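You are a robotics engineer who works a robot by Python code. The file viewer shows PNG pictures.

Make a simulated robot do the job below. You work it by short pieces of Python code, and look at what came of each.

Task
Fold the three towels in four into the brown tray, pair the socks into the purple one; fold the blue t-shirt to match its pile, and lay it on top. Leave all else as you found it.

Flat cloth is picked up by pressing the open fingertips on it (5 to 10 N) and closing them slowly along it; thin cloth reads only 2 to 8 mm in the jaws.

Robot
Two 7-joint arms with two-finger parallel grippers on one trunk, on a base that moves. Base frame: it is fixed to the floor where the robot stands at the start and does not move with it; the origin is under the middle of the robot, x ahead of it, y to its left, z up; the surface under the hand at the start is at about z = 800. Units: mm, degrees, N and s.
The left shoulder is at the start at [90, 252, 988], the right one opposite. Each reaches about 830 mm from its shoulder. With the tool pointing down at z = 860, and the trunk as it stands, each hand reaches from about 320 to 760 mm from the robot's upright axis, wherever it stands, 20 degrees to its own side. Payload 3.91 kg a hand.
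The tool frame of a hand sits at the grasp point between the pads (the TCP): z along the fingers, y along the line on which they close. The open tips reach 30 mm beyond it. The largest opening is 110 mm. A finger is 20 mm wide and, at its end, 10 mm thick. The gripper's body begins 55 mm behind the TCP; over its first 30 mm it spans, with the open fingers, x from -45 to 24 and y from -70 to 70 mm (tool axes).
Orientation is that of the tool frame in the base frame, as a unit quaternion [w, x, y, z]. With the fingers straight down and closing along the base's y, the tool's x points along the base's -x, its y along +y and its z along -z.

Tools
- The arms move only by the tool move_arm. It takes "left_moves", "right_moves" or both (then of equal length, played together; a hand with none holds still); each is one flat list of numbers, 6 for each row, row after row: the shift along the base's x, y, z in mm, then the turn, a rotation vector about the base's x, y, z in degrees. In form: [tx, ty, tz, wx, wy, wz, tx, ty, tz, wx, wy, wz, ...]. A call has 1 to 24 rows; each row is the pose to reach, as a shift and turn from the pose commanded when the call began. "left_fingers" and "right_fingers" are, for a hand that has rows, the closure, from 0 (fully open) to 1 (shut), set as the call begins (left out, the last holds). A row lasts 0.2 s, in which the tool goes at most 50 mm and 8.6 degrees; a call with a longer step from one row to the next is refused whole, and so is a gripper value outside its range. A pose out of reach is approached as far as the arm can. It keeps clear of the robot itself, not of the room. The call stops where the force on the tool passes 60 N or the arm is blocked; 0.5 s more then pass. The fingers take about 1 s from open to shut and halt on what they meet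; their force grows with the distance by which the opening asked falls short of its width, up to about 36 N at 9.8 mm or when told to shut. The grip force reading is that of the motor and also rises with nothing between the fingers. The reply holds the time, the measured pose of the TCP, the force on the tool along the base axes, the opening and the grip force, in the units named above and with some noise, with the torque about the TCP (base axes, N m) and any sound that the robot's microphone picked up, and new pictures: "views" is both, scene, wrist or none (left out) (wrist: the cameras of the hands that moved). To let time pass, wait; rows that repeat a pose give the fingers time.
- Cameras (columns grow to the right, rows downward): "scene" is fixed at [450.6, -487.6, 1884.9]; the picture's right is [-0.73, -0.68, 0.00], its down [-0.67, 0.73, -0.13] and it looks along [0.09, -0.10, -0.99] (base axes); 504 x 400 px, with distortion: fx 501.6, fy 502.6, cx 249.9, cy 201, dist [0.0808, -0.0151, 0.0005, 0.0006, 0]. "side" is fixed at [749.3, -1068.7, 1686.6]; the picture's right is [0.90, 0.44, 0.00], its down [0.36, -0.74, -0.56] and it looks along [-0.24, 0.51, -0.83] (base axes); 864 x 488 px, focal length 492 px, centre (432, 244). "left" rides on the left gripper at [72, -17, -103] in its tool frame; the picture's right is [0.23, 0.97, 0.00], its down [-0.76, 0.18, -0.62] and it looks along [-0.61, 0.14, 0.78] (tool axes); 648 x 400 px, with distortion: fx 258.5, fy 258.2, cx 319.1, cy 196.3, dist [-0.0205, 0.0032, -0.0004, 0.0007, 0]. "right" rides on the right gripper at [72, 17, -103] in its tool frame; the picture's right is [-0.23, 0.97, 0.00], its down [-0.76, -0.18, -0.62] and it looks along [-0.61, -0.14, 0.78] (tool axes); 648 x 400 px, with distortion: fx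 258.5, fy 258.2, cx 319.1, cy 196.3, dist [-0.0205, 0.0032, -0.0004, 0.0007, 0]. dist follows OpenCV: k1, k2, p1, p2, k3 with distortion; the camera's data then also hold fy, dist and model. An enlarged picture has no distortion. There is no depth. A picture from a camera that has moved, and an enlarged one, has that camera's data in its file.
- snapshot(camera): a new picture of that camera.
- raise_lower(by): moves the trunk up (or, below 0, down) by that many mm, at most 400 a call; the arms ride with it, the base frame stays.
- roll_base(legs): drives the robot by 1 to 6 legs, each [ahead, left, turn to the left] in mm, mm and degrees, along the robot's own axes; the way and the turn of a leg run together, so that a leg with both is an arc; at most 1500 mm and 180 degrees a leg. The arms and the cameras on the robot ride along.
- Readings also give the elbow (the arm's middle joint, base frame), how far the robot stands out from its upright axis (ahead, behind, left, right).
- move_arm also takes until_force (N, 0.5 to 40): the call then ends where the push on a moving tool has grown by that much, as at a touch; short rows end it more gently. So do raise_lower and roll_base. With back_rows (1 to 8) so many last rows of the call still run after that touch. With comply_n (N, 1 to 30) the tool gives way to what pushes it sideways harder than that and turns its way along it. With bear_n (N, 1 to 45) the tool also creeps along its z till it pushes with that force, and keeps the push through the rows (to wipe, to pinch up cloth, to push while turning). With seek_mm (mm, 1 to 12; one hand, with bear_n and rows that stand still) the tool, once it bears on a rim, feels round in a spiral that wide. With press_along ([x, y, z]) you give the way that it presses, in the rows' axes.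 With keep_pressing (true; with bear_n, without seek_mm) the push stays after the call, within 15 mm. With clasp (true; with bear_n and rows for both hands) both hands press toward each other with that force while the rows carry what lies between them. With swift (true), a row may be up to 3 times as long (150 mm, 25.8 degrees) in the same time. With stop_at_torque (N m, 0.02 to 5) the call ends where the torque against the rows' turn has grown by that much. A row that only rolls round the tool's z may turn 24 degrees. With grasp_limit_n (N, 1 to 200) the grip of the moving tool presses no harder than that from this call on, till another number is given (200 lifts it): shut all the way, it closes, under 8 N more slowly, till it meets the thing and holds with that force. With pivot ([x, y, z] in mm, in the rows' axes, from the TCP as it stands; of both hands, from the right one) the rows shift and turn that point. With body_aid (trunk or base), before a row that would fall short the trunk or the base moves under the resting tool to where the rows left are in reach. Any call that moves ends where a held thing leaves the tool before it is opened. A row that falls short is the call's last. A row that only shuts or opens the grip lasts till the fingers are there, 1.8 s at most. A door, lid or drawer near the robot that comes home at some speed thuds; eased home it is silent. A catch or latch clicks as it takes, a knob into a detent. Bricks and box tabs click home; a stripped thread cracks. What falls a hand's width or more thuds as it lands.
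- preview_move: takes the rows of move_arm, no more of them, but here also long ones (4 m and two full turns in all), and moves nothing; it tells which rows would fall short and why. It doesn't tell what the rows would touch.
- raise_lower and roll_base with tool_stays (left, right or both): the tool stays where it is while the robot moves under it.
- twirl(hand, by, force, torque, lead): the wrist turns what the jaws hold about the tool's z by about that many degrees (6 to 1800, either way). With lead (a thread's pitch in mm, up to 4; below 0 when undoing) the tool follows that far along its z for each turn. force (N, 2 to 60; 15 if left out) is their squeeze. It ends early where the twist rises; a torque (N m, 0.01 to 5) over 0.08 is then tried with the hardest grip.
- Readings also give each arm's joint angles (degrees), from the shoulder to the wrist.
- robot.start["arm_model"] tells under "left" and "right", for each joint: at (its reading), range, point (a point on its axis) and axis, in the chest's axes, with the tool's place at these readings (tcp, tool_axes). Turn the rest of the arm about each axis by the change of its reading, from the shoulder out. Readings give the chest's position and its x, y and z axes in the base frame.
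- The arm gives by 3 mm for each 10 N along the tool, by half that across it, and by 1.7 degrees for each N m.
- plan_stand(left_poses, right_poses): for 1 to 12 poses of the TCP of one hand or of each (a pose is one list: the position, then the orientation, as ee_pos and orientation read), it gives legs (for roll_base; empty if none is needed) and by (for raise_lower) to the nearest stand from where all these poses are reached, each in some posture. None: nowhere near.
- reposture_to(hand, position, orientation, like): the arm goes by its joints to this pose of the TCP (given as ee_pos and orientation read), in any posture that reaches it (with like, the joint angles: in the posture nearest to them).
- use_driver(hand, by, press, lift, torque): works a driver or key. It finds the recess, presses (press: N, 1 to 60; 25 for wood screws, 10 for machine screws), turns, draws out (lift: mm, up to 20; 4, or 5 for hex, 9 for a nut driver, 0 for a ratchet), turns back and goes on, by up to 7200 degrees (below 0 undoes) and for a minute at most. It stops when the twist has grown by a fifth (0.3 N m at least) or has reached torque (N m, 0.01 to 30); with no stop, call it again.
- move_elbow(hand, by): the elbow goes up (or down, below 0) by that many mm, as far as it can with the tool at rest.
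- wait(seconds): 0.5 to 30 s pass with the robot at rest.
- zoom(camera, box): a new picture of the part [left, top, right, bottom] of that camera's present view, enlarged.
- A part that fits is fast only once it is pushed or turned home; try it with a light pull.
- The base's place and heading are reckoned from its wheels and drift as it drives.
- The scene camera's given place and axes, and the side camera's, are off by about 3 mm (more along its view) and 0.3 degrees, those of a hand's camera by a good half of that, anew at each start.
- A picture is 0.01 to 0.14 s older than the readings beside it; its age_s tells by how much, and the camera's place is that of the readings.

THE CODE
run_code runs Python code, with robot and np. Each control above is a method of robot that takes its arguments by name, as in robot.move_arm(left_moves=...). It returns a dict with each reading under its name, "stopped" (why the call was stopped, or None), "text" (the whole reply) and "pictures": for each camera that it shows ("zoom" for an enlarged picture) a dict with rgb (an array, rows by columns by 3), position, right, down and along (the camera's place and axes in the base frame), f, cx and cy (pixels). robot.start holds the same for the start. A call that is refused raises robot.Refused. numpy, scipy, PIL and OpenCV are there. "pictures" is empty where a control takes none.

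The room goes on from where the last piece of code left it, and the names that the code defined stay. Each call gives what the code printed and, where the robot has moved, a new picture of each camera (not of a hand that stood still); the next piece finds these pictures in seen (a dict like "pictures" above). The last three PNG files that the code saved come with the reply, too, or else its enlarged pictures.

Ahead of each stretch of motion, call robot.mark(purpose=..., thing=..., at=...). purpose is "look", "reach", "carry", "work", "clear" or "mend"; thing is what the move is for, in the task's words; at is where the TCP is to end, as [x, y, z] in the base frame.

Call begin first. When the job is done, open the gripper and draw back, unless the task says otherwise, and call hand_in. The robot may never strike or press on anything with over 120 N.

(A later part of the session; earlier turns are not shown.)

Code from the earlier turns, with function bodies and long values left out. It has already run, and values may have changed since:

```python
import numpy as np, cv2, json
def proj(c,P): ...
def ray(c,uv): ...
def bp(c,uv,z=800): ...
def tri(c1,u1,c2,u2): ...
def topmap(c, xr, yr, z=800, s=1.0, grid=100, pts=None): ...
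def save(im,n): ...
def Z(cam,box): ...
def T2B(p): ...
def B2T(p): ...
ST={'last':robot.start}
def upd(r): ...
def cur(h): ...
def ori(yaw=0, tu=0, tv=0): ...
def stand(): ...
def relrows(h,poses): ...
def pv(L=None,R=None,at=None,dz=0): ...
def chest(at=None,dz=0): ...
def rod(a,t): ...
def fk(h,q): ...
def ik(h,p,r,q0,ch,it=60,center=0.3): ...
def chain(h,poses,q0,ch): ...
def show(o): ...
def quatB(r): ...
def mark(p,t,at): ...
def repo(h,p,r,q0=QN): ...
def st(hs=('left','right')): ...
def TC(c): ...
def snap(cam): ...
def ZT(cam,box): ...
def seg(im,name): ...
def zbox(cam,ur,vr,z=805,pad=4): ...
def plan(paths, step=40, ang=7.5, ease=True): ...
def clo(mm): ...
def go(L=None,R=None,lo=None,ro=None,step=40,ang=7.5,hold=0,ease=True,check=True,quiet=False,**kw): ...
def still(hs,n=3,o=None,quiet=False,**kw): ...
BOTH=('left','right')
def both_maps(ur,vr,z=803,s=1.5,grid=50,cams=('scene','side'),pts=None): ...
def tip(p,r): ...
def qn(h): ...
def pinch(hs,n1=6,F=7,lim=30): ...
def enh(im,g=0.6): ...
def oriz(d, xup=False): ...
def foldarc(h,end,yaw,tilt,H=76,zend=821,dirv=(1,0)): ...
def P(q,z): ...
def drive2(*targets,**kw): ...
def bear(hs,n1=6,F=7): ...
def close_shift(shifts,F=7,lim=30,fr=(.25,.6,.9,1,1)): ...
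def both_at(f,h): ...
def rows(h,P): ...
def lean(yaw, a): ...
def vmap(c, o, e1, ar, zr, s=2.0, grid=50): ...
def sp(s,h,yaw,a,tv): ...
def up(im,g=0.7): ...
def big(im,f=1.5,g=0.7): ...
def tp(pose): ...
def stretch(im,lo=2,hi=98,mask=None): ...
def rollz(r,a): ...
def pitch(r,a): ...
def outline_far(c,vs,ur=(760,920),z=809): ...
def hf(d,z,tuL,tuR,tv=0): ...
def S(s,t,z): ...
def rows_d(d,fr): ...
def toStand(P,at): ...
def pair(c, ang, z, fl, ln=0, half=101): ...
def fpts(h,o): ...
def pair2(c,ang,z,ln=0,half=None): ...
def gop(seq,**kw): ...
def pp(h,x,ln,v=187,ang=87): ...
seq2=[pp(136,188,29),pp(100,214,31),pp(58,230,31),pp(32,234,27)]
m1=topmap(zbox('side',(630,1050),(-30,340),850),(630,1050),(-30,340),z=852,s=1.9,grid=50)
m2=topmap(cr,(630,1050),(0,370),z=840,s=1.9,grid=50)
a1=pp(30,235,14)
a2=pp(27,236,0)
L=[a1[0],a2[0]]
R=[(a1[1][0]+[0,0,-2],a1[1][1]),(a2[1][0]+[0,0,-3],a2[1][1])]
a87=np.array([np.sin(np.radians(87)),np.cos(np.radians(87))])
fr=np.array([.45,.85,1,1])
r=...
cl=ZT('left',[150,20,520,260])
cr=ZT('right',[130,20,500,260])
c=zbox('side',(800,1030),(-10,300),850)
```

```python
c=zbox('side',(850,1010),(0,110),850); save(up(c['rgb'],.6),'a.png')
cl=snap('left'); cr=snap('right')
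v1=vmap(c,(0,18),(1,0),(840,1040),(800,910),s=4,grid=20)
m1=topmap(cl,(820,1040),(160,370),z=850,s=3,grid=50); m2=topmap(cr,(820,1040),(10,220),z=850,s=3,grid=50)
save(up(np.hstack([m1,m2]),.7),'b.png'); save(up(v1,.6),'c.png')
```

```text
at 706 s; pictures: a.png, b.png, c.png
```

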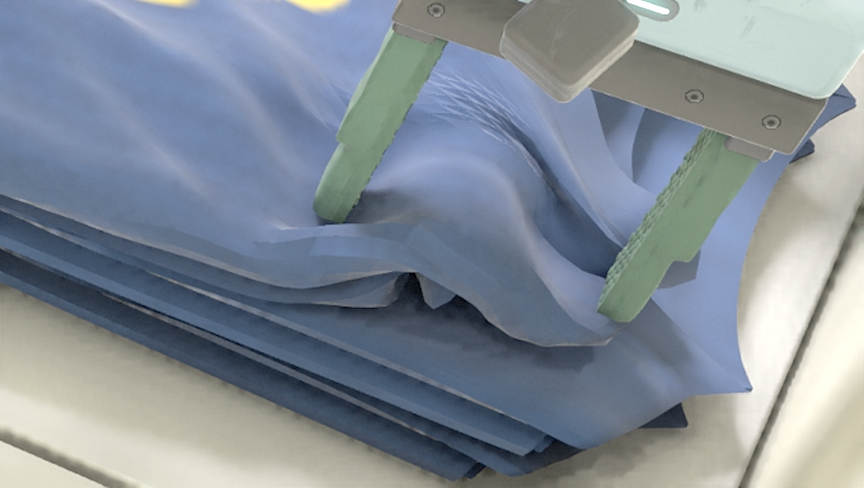

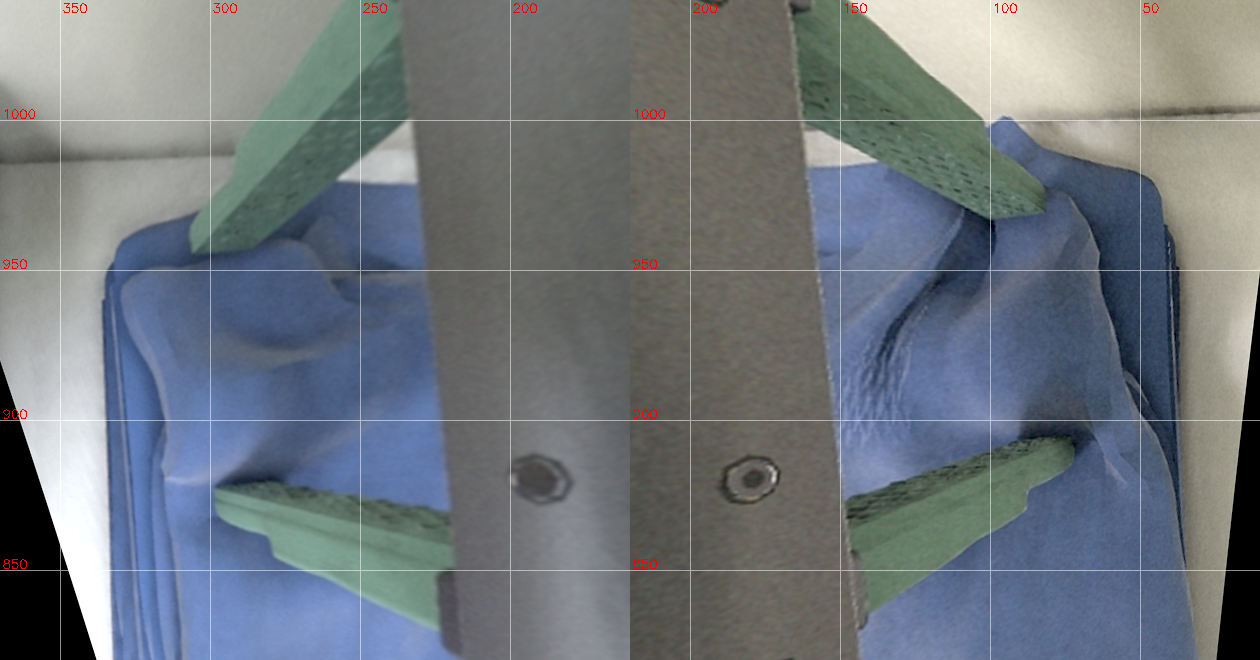

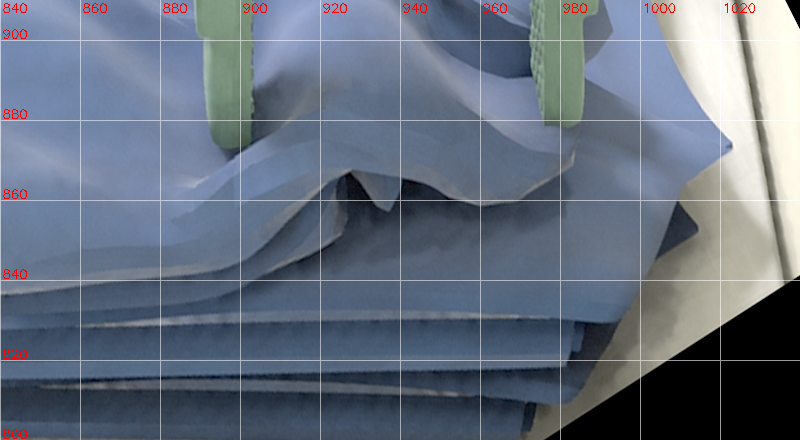

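```python
def innerpose(h,q,z,ln,o):
    y=-85 if h=='left' else 96
    r_=ori(y,ln*a87[0],ln*a87[1]); Y=r_.as_matrix()[:,1]; Y=Y*np.sign(Y[0])
    return tip(np.array([q[0],q[1],z])+(o/2+5)*Y,r_)
ref=zbox('side',(650,830),(0,200),860)
L=[innerpose('left',(882,291),854.5,10,74),innerpose('left',(900,292),855,20,74)]
R=[innerpose('right',(893,82),852,10,74),innerpose('right',(911,79),853,20,74)]
mark('work','blue t-shirt: smooth its shoulders',L[-1][0])
go(L=L,R=R,step=14,ang=5.5)
now=zbox('side',(650,830),(0,200),860)
save(np.hstack([up(topmap(c_,(650,830),(-20,200),z=860,s=3,grid=50),.7) for c_ in (ref,now)]),'b.png')
cl=ZT('left',[150,20,520,260]); cr=ZT('right',[130,20,500,260])
save(np.hstack([up(cl['rgb'],.6),up(cr['rgb'],.6)]),'a.png')
c=zbox('side',(800,1030),(-10,300),850); save(up(c['rgb'],.6),'c.png')
```

```text
left p [928.8 294.2 898.4] z-axis [ 35.   2. -94.] F [1.  0.6 0.7] open 74.5 grip 0.4 q [ 113   16 -100   80   70  -71  -20]
right p [939.4  83.2 896. ] z-axis [ 34.   2. -94.] F [-0.6 -0.3  0.7] open 74.1 grip 0.4 q [ 113   29 -100   87   71  -69  -30]
at 708 s; pictures: scene, right, left, side, b.png, a.png, c.png
```

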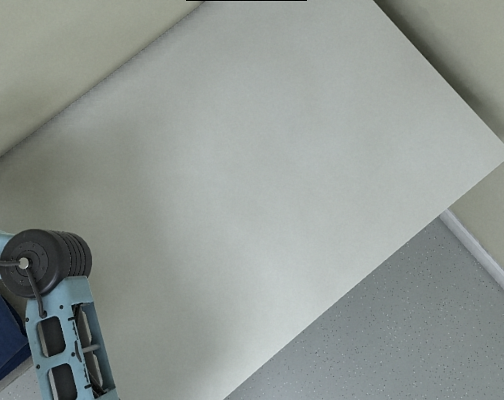

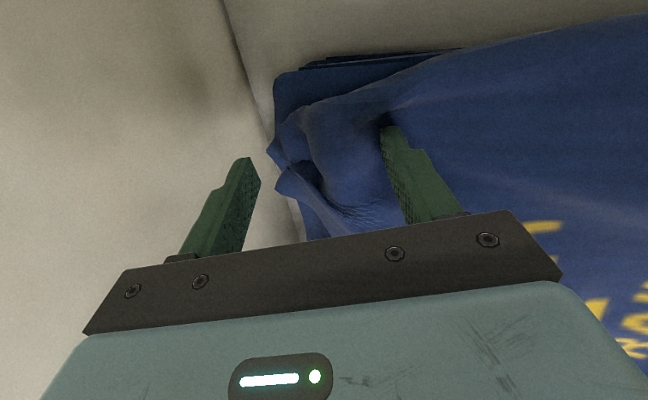

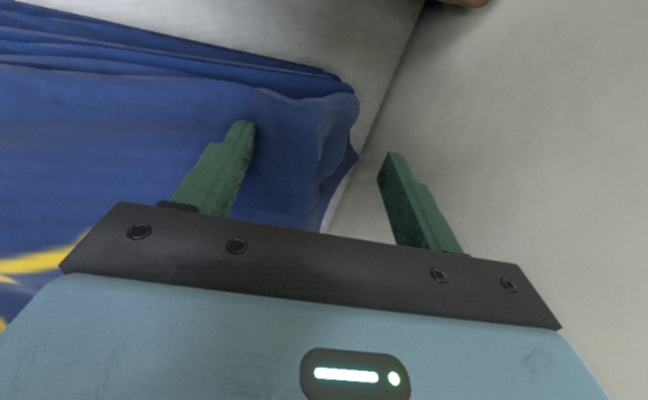

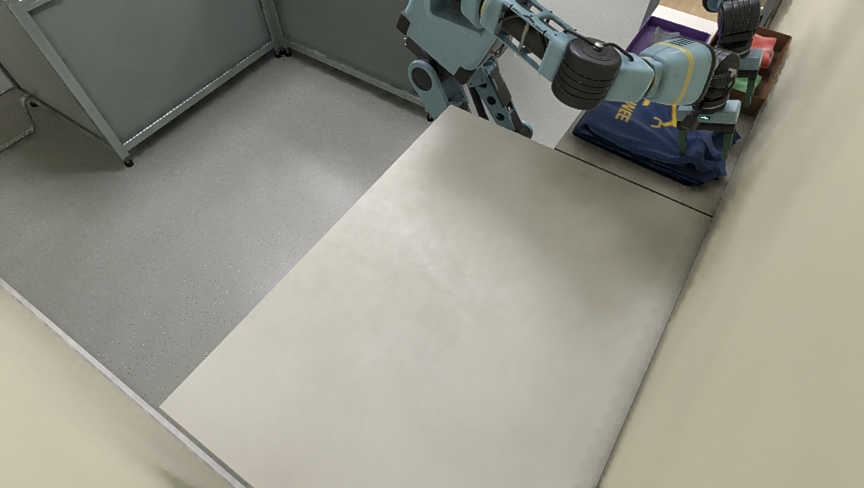

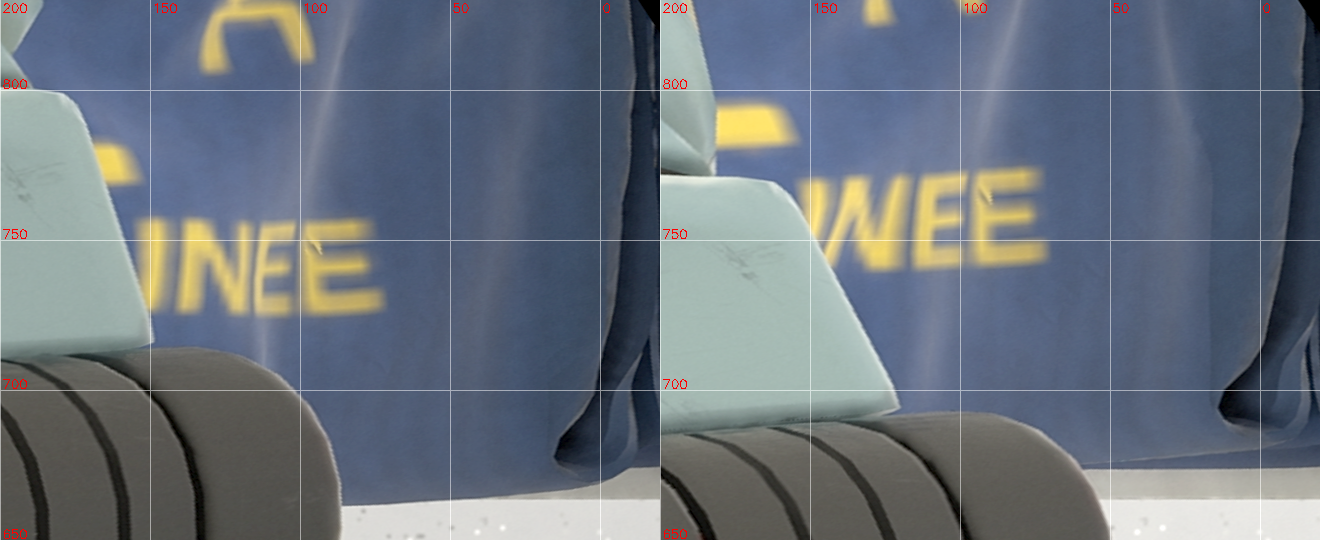

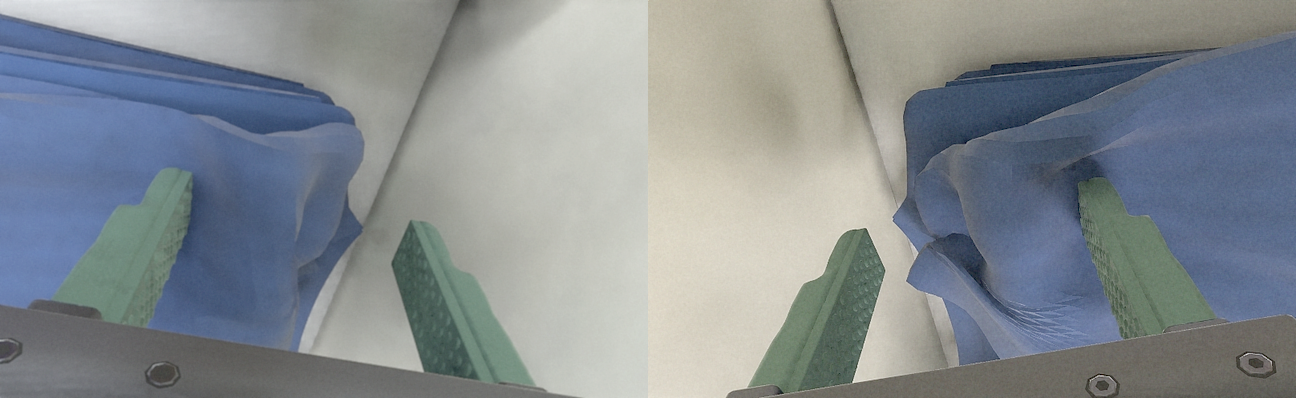

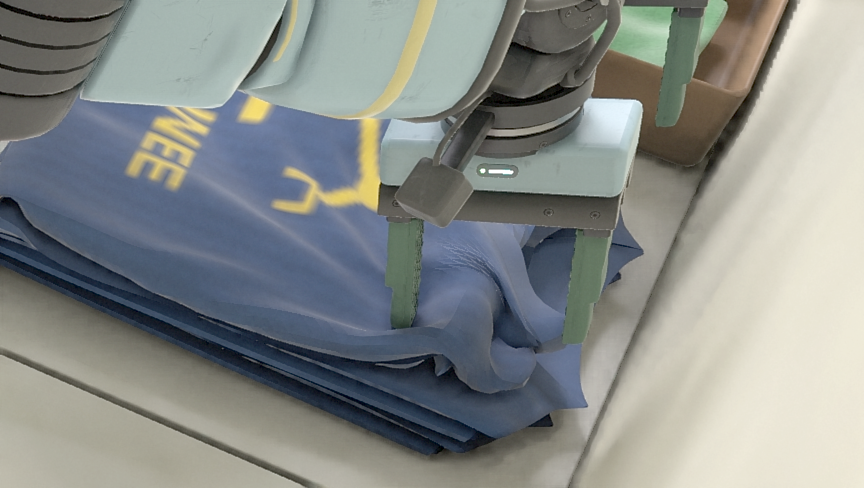

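```python
pl,ol=cur('left'); pr,orr=cur('right')
L=[(pl+[-3,0,30],ol),(np.array([800,300,985.]),ori(-87,12,0))]
R=[(pr+[-3,0,30],orr),(np.array([808,60,985.]),ori(93,12,0))]
mark('clear','blue t-shirt',L[-1][0])
go(L=L,R=R,step=30)
cl=snap('left'); cr=snap('right')
save(np.hstack([big(cl['rgb'],1.3,.6),big(cr['rgb'],1.3,.6)]),'a.png')
m1=topmap(cl,(630,1050),(0,370),z=850,s=2,grid=50); m2=topmap(cr,(630,1050),(0,370),z=850,s=2,grid=50)
save(up(np.hstack([m1,m2]),.7),'b.png')
c=zbox('side',(780,1030),(-10,300),850); save(up(c['rgb'],.6),'c.png')
```

```text
left p [800.2 300.4 985.1] z-axis [ 21.  -0. -98.] F [1.7 0.7 0.2] open 74.5 grip 0.0 q [121  27 -93 108  83 -85  -8]
right p [808.7  59.5 984. ] z-axis [ 21.  -0. -98.] F [ 0.6 -0.5  0.2] open 74.1 grip 0.0 q [123  42 -97 116  83 -83 -15]
at 710 s; pictures: scene, right, left, side, a.png, b.png, c.png
```

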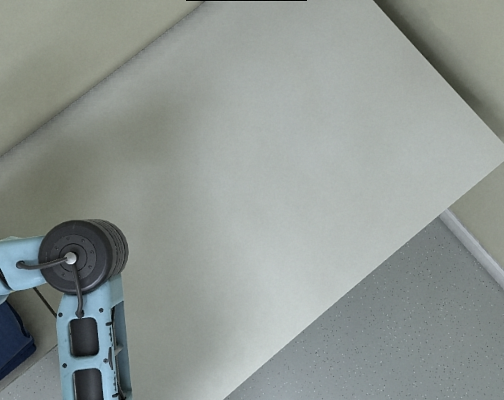

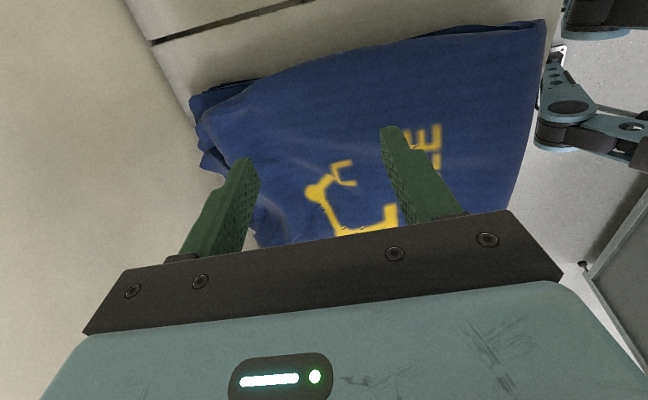

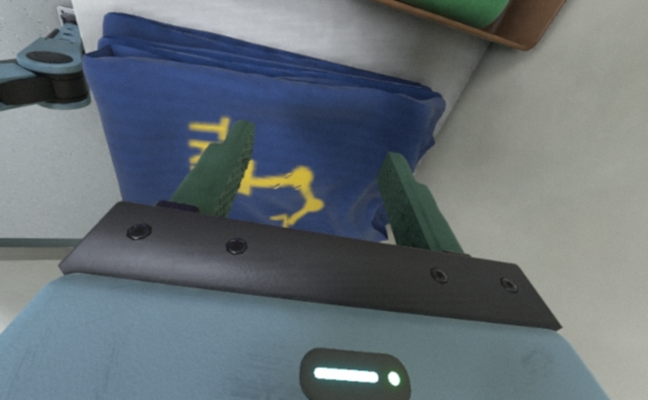

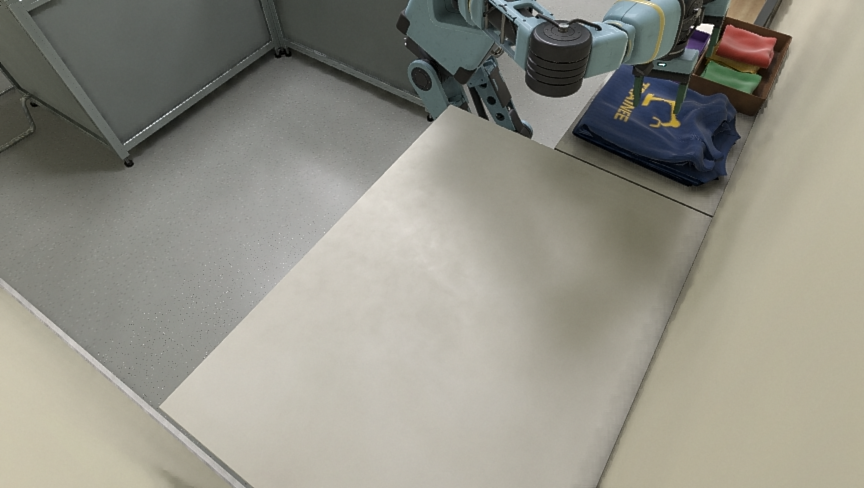

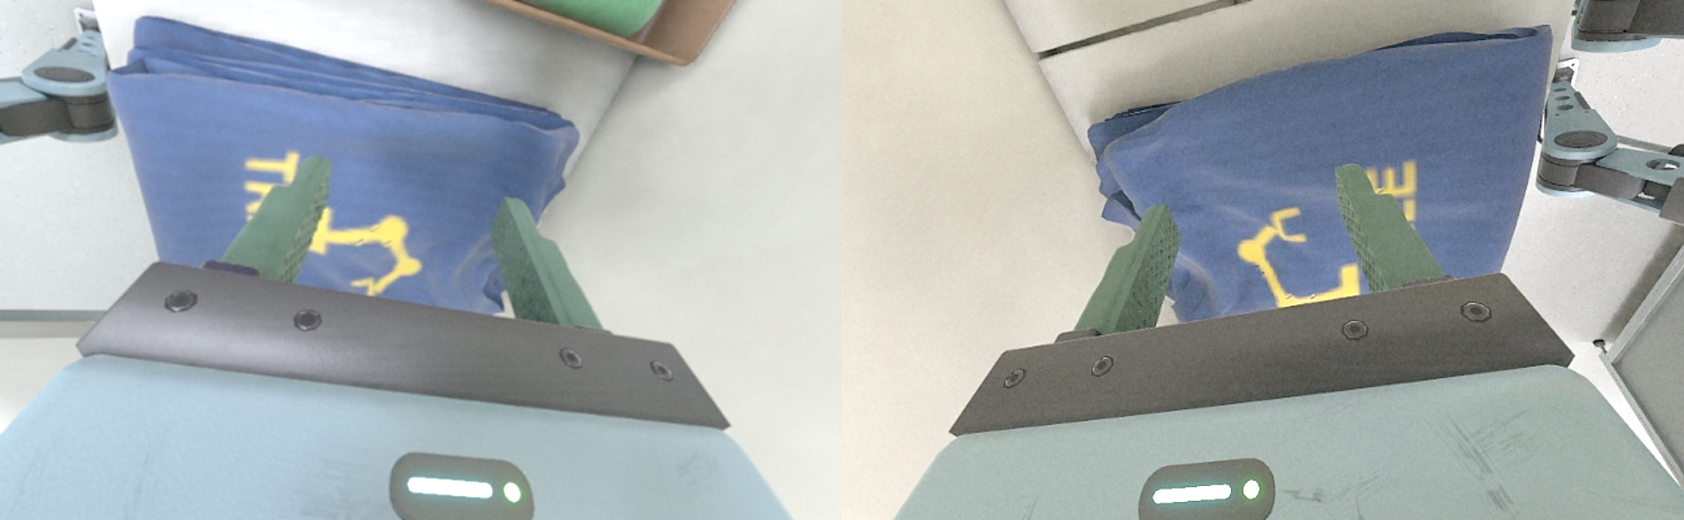

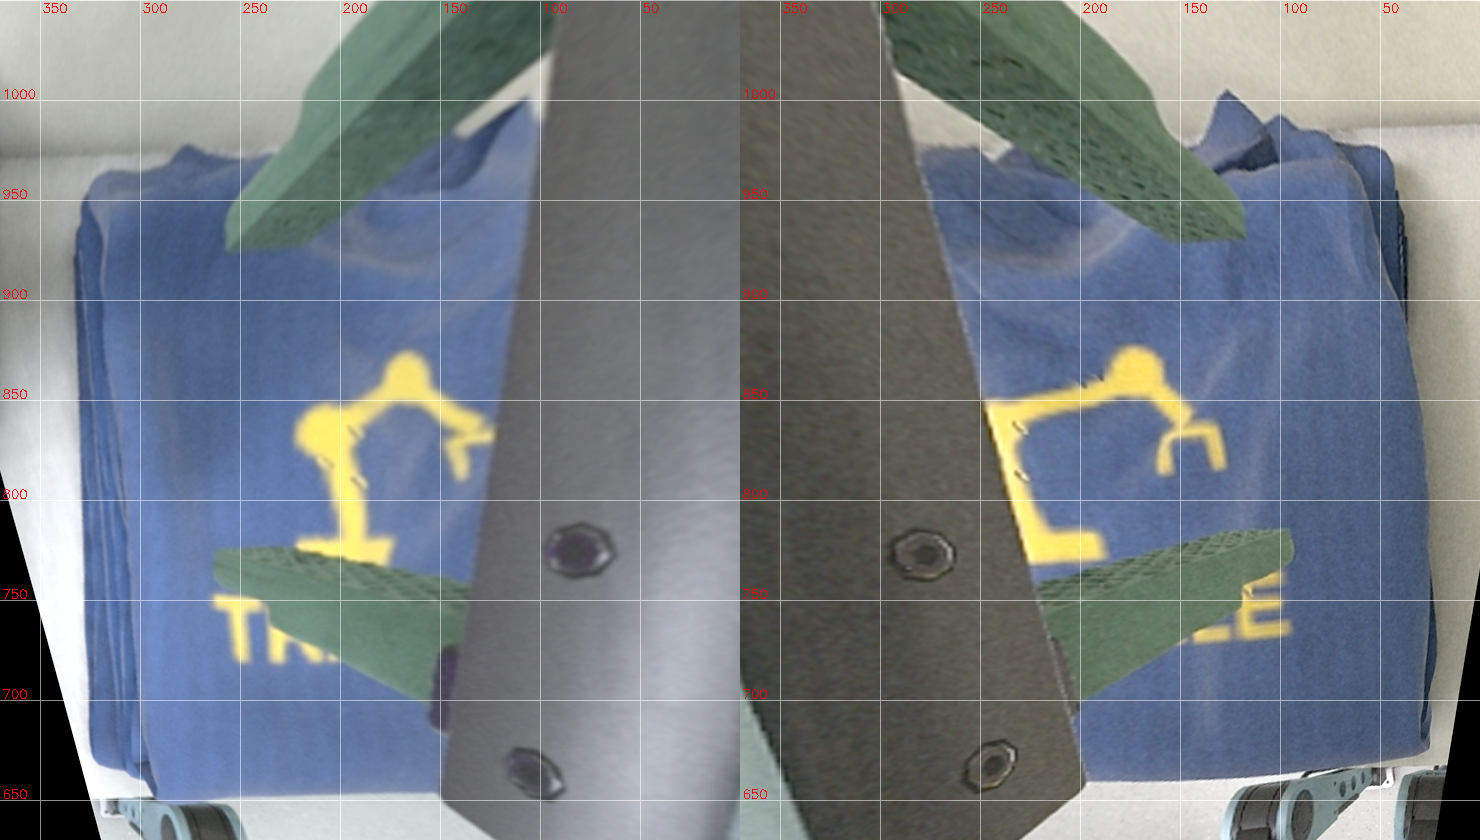

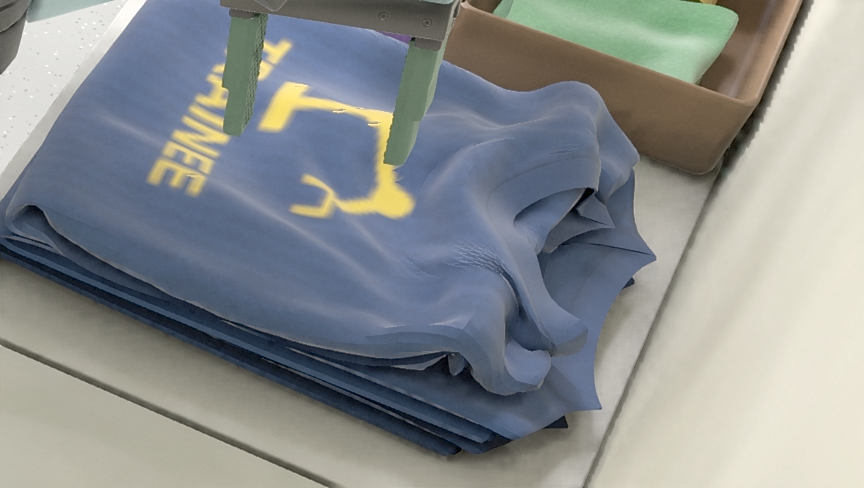

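```python
zl=ZT('left',[320,60,480,250]); zr=ZT('right',[170,60,330,250])
save(np.hstack([up(zl['rgb'],.6),up(zr['rgb'],.6)]),'a.png')
zs=zbox('side',(900,1030),(0,300),855); save(up(zs['rgb'],.6),'b.png')
zs2=zbox('side',(640,1040),(-10,310),850)
save(up(topmap(zs2,(640,1050),(-30,340),z=856,s=2.2,grid=50),.7),'c.png')
```

```text
at 710 s; pictures: a.png, b.png, c.png
```

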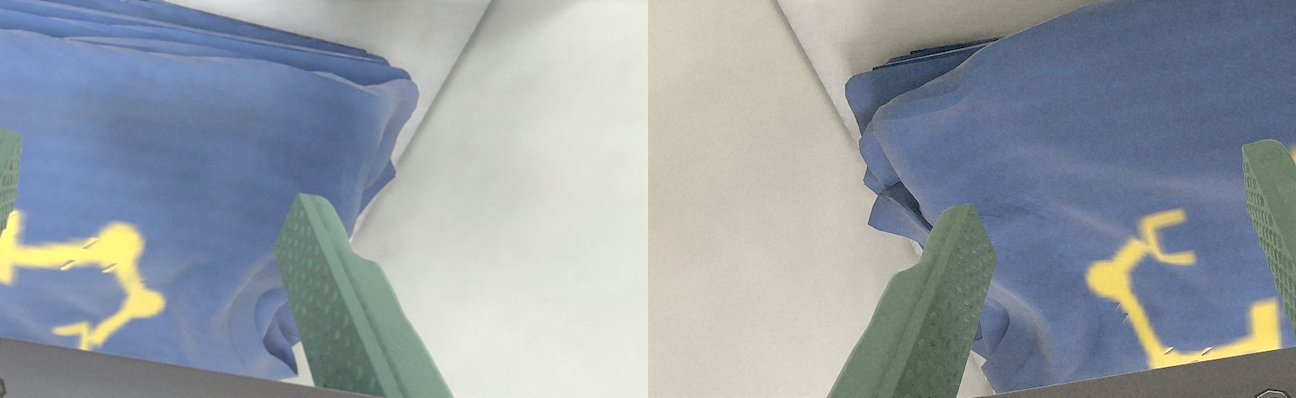

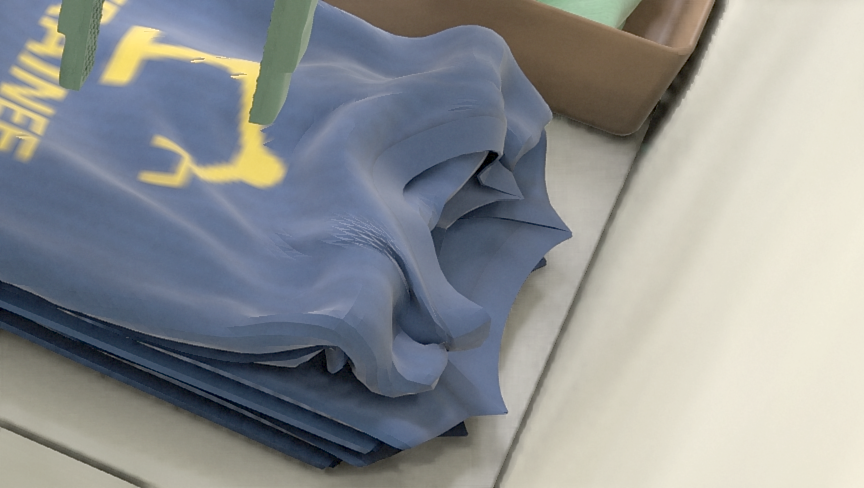

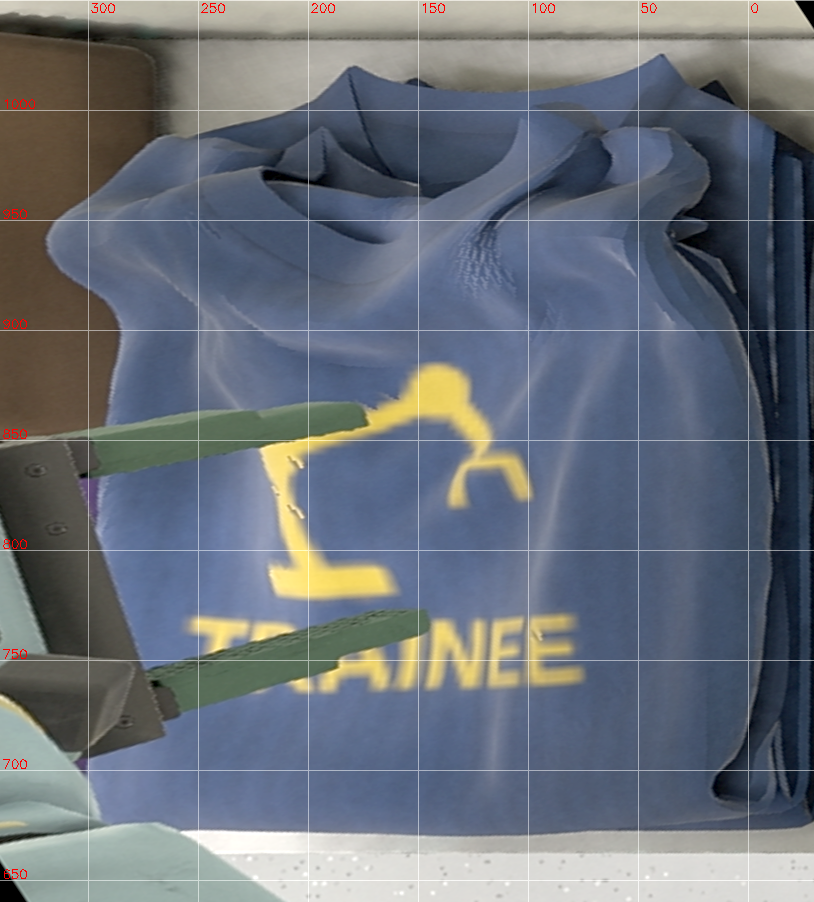

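```python
oLv=ori(-88); oRv=ori(92)
L=[tip((752,262,890),oLv),tip((744,258,850),oLv)]; R=[tip((758,70,890),oRv),tip((752,72,849),oRv)]
mark('mend','blue t-shirt: draw its fold end back to flatten the collar',L[-1][0])
go(L=L,R=R,step=24,hold=2)
cl=snap('left'); cr=snap('right')
save(np.hstack([big(cl['rgb'],1.3,.6),big(cr['rgb'],1.3,.6)]),'a.png')
zs2=zbox('side',(640,1040),(-10,310),850); save(up(zs2['rgb'],.6),'b.png')
```

```text
left p [744.9 257.4 879.4] z-axis [  -0.    0. -100.] F [1.9 0.5 1.6] open 71.8 grip 0.8 q [110  19 -99 105  82 -82  -5]
right p [751.8  71.9 879.4] z-axis [   0.    0. -100.] F [ 0.6 -0.1  1.8] open 74.1 grip 0.1 q [ 112   39 -102  116   82  -78  -10]
at 712 s; pictures: scene, right, left, side, a.png, b.png
```

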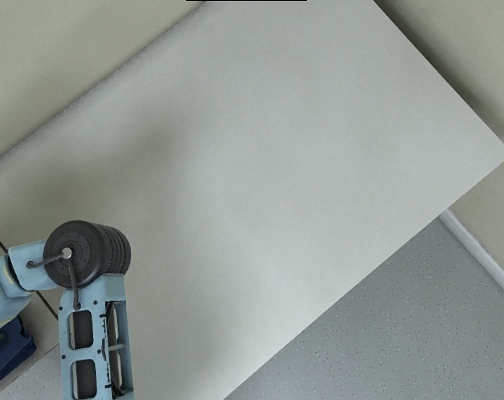

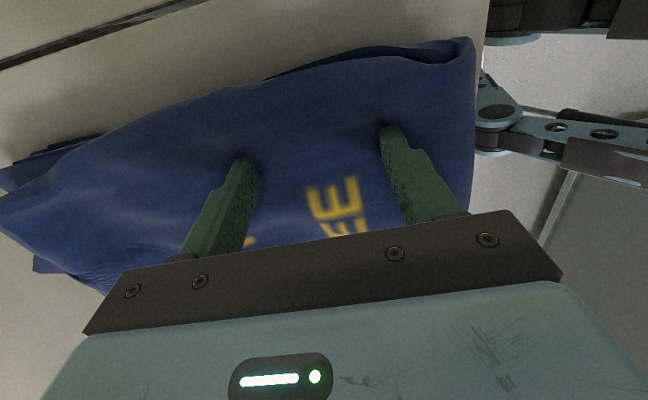

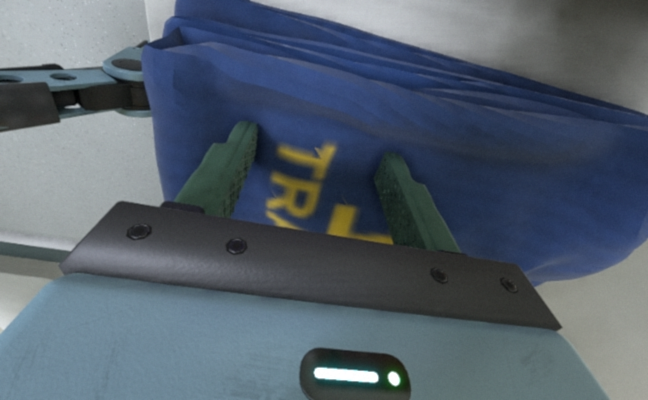

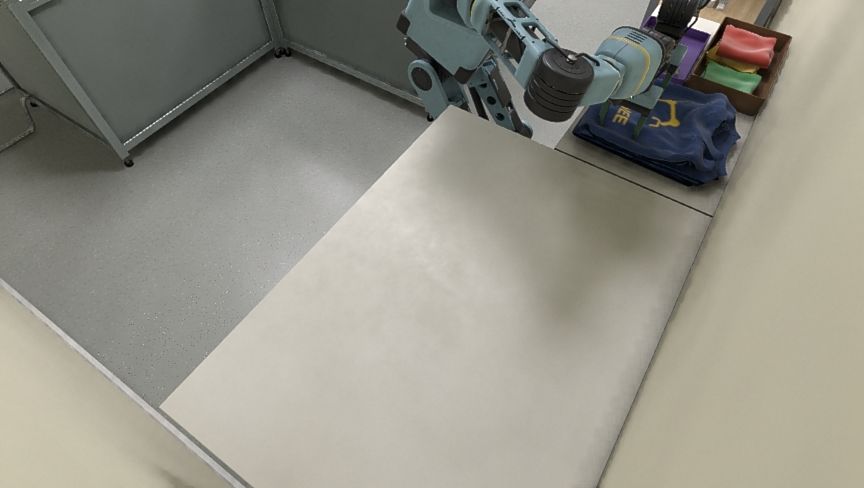

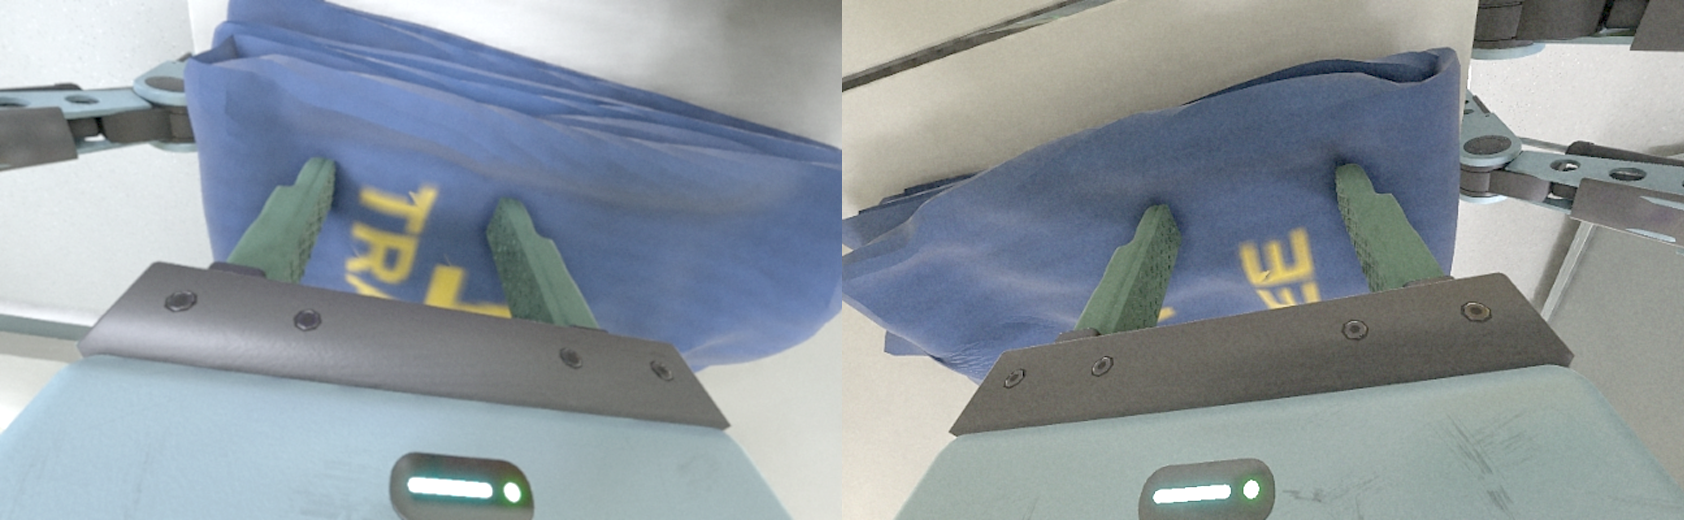

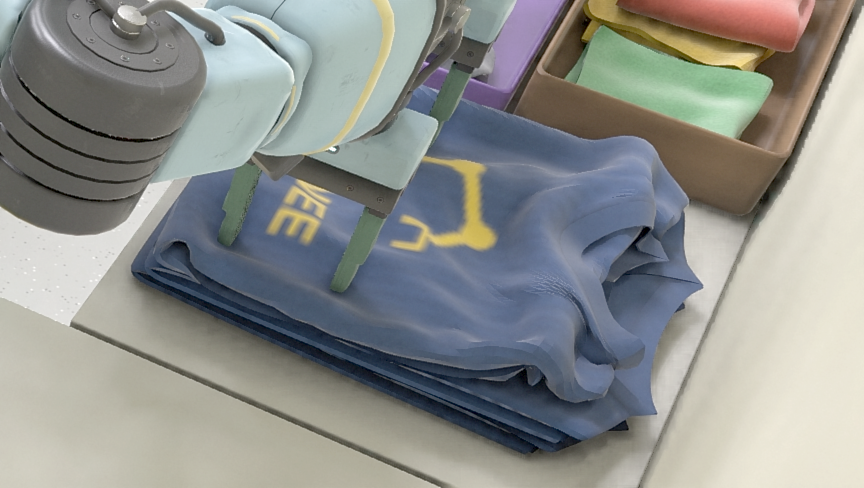

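```python
mark('mend','blue t-shirt: draw its fold end back to flatten the collar',(724,263,879))
fr=np.array([.2,.55,.85,1.])
r=upd(robot.move_arm(left_moves=rows_d([-21,6,-0.5],fr),right_moves=rows_d([-26,5,-0.5],fr))); print(r['stopped']); st()
cl=snap('left'); cr=snap('right')
save(np.hstack([big(cl['rgb'],1.3,.6),big(cr['rgb'],1.3,.6)]),'a.png')
zs2=zbox('side',(640,1040),(-10,310),850); save(up(zs2['rgb'],.6),'b.png')
zs=zbox('side',(900,1030),(0,300),855); save(up(zs['rgb'],.6),'c.png')
```

```text
None
left p [723.5 263.7 879.1] z-axis [   0.    0. -100.] F [2.2 0.2 1.9] open 71.8 grip 0.2 q [ 111   21 -100  110   82  -81   -1]
right p [726.5  77.3 878.7] z-axis [   0.    0. -100.] F [ 2.1 -0.6  2.1] open 74.1 grip 0.0 q [ 113   39 -103  121   80  -78   -5]
at 713 s; pictures: scene, right, left, side, a.png, b.png, c.png
```

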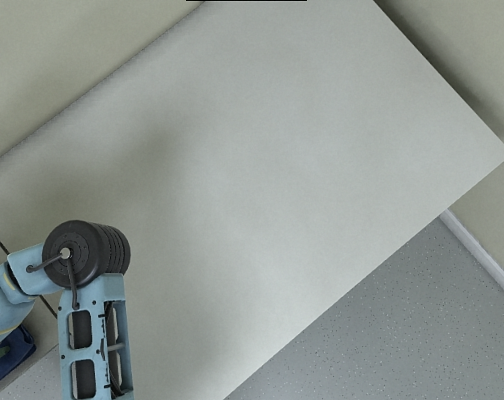

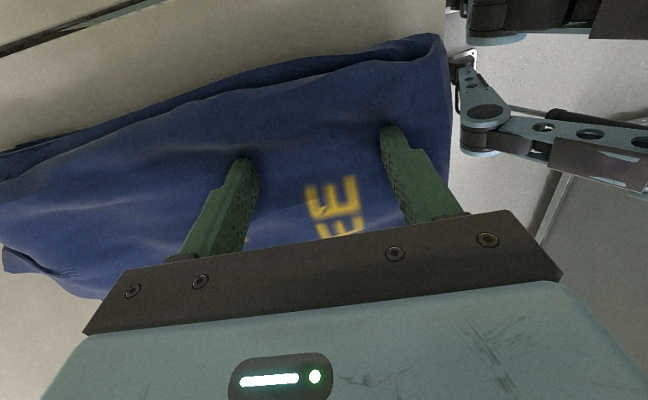

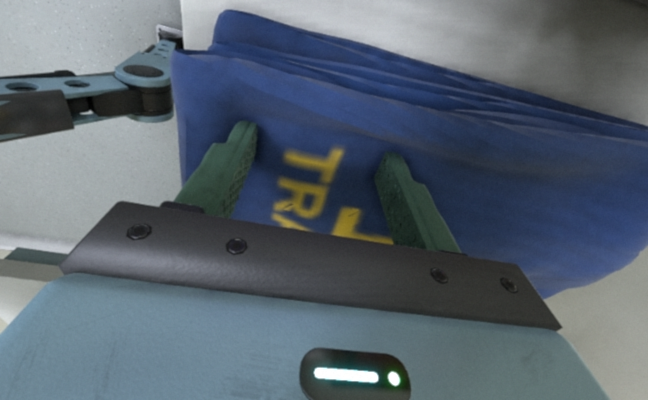

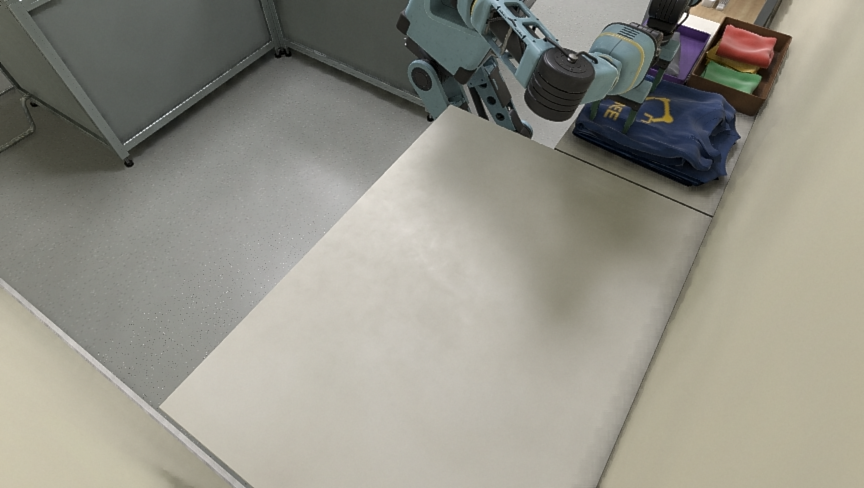

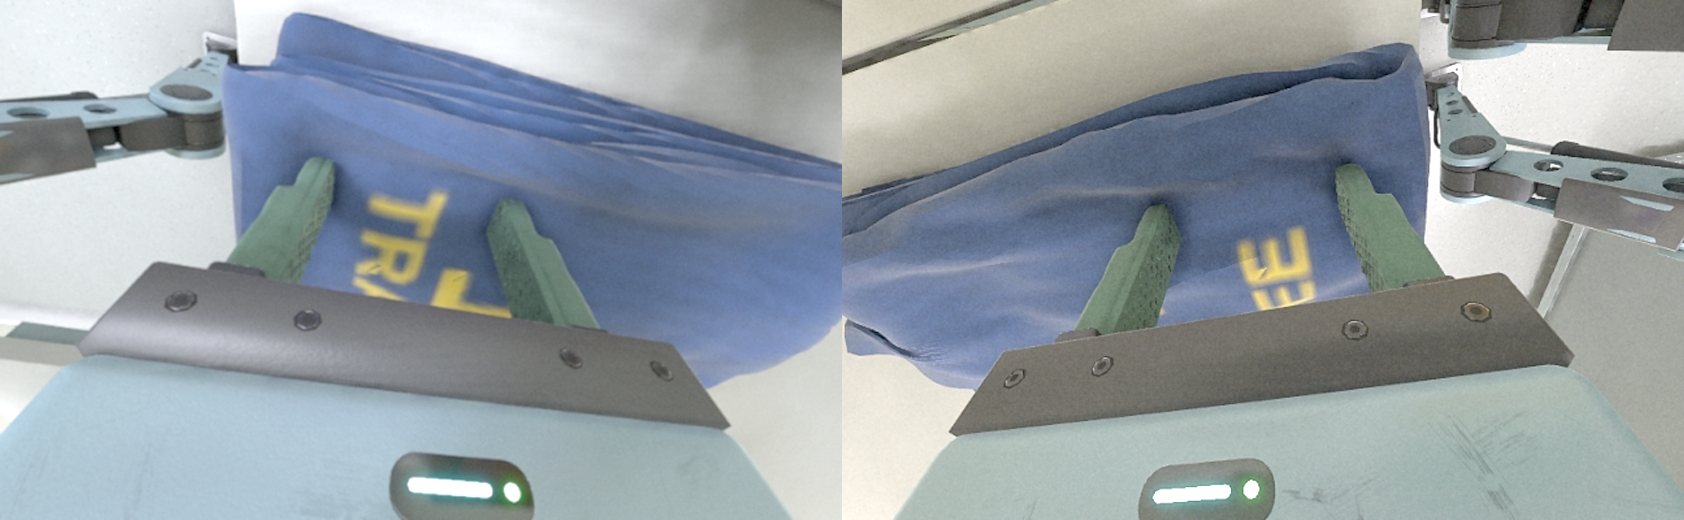

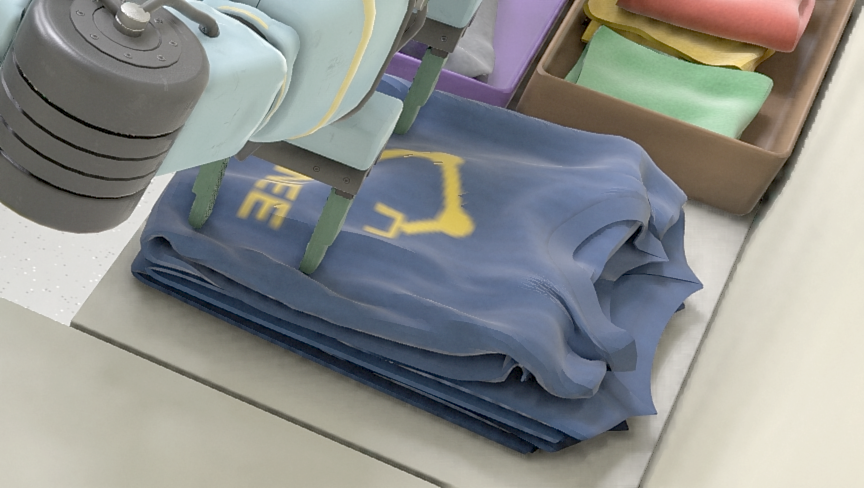

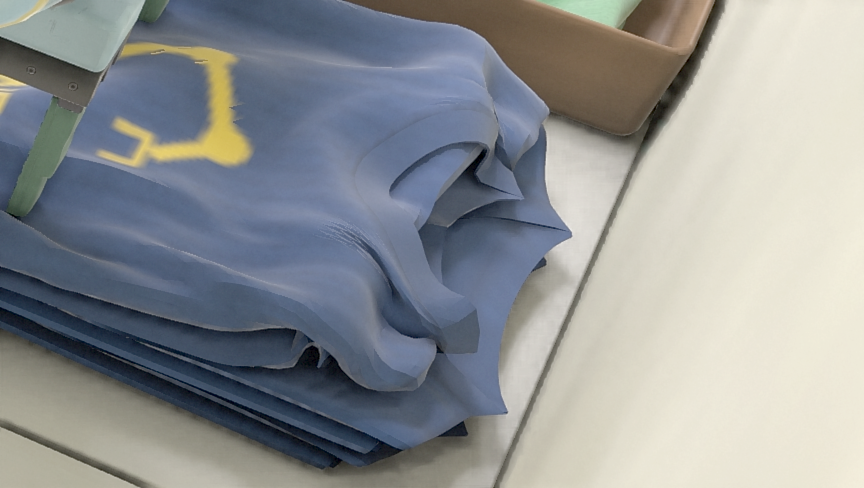

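```python
zs2=zbox('side',(640,1040),(-10,310),850)
m=topmap(zs2,(630,1050),(-30,340),z=856,s=2.0,grid=50)
v1=vmap(zs2,(0,12),(1,0),(630,1050),(790,910),s=2,grid=20)
v2=vmap(zs2,(0,283),(1,0),(630,1050),(790,910),s=2,grid=20)
W=max(m.shape[1],v1.shape[1])
save(up(m,.7),'a.png'); save(up(np.vstack([v2,v1]),.7),'b.png')
```

```text
at 713 s; pictures: a.png, b.png
```

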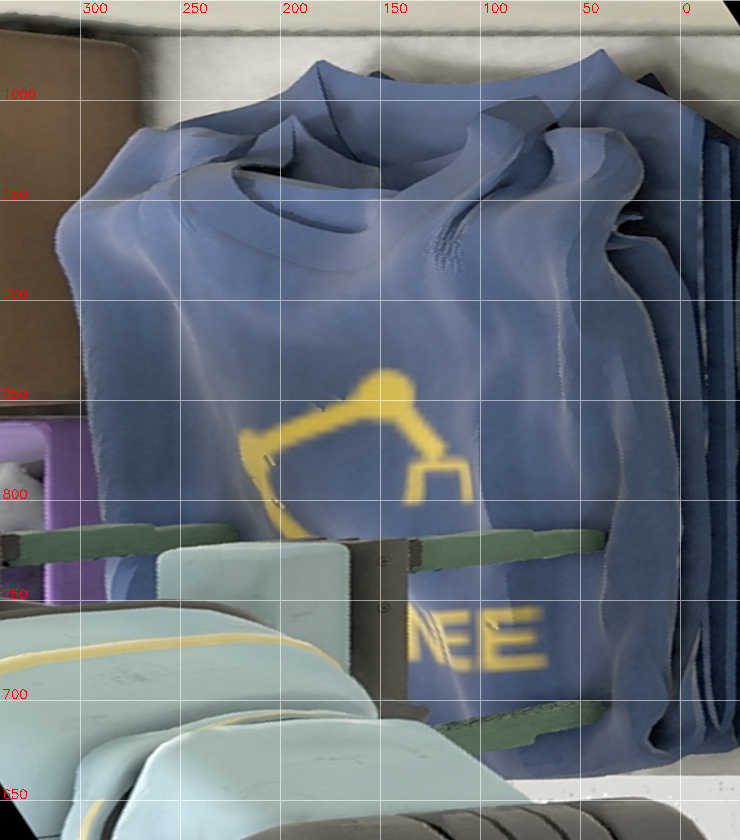

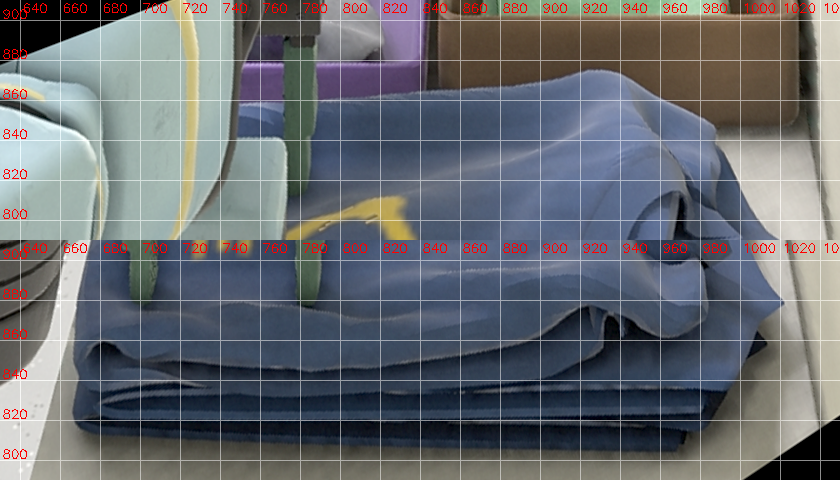

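```python
def edgepose(u,v,z,ln,yaw=2):
    # lowest (rear) edge of the fingertips at (u,v,z); fingers lean toward the wall
    r_=lean(yaw,ln); X=r_.as_matrix()[:,0]
    return tip(np.array([u,v,z])-10*X,r_)
print(np.round(lean(2,30).as_matrix(),2))
pl,ol=cur('left'); pr,orr=cur('right')
L1=[(pl+[0,0,28],ol), tip((712,235,890),ori(-45,10,0)), edgepose(700,182,880,22), edgepose(700,180,852,22)]
R1=[(pr+[0,0,30],orr), tip((820,70,905),ori(50,8,0)), edgepose(880,178,895,18), edgepose(880,186,868,18)]
R2=[edgepose(882,186,851,18),edgepose(940,188,850,28),edgepose(970,189,845,34),edgepose(995,190,841,37),edgepose(985,190,900,35)]
print(pv(L1+[L1[-1]]*len(R2),R1+R2))
```

```text
[[-0.9 -0.   0.5]
 [-0.   1.   0. ]
 [-0.5  0.  -0.9]]
every row is in reach
at 713 s; pictures: scene, side
```

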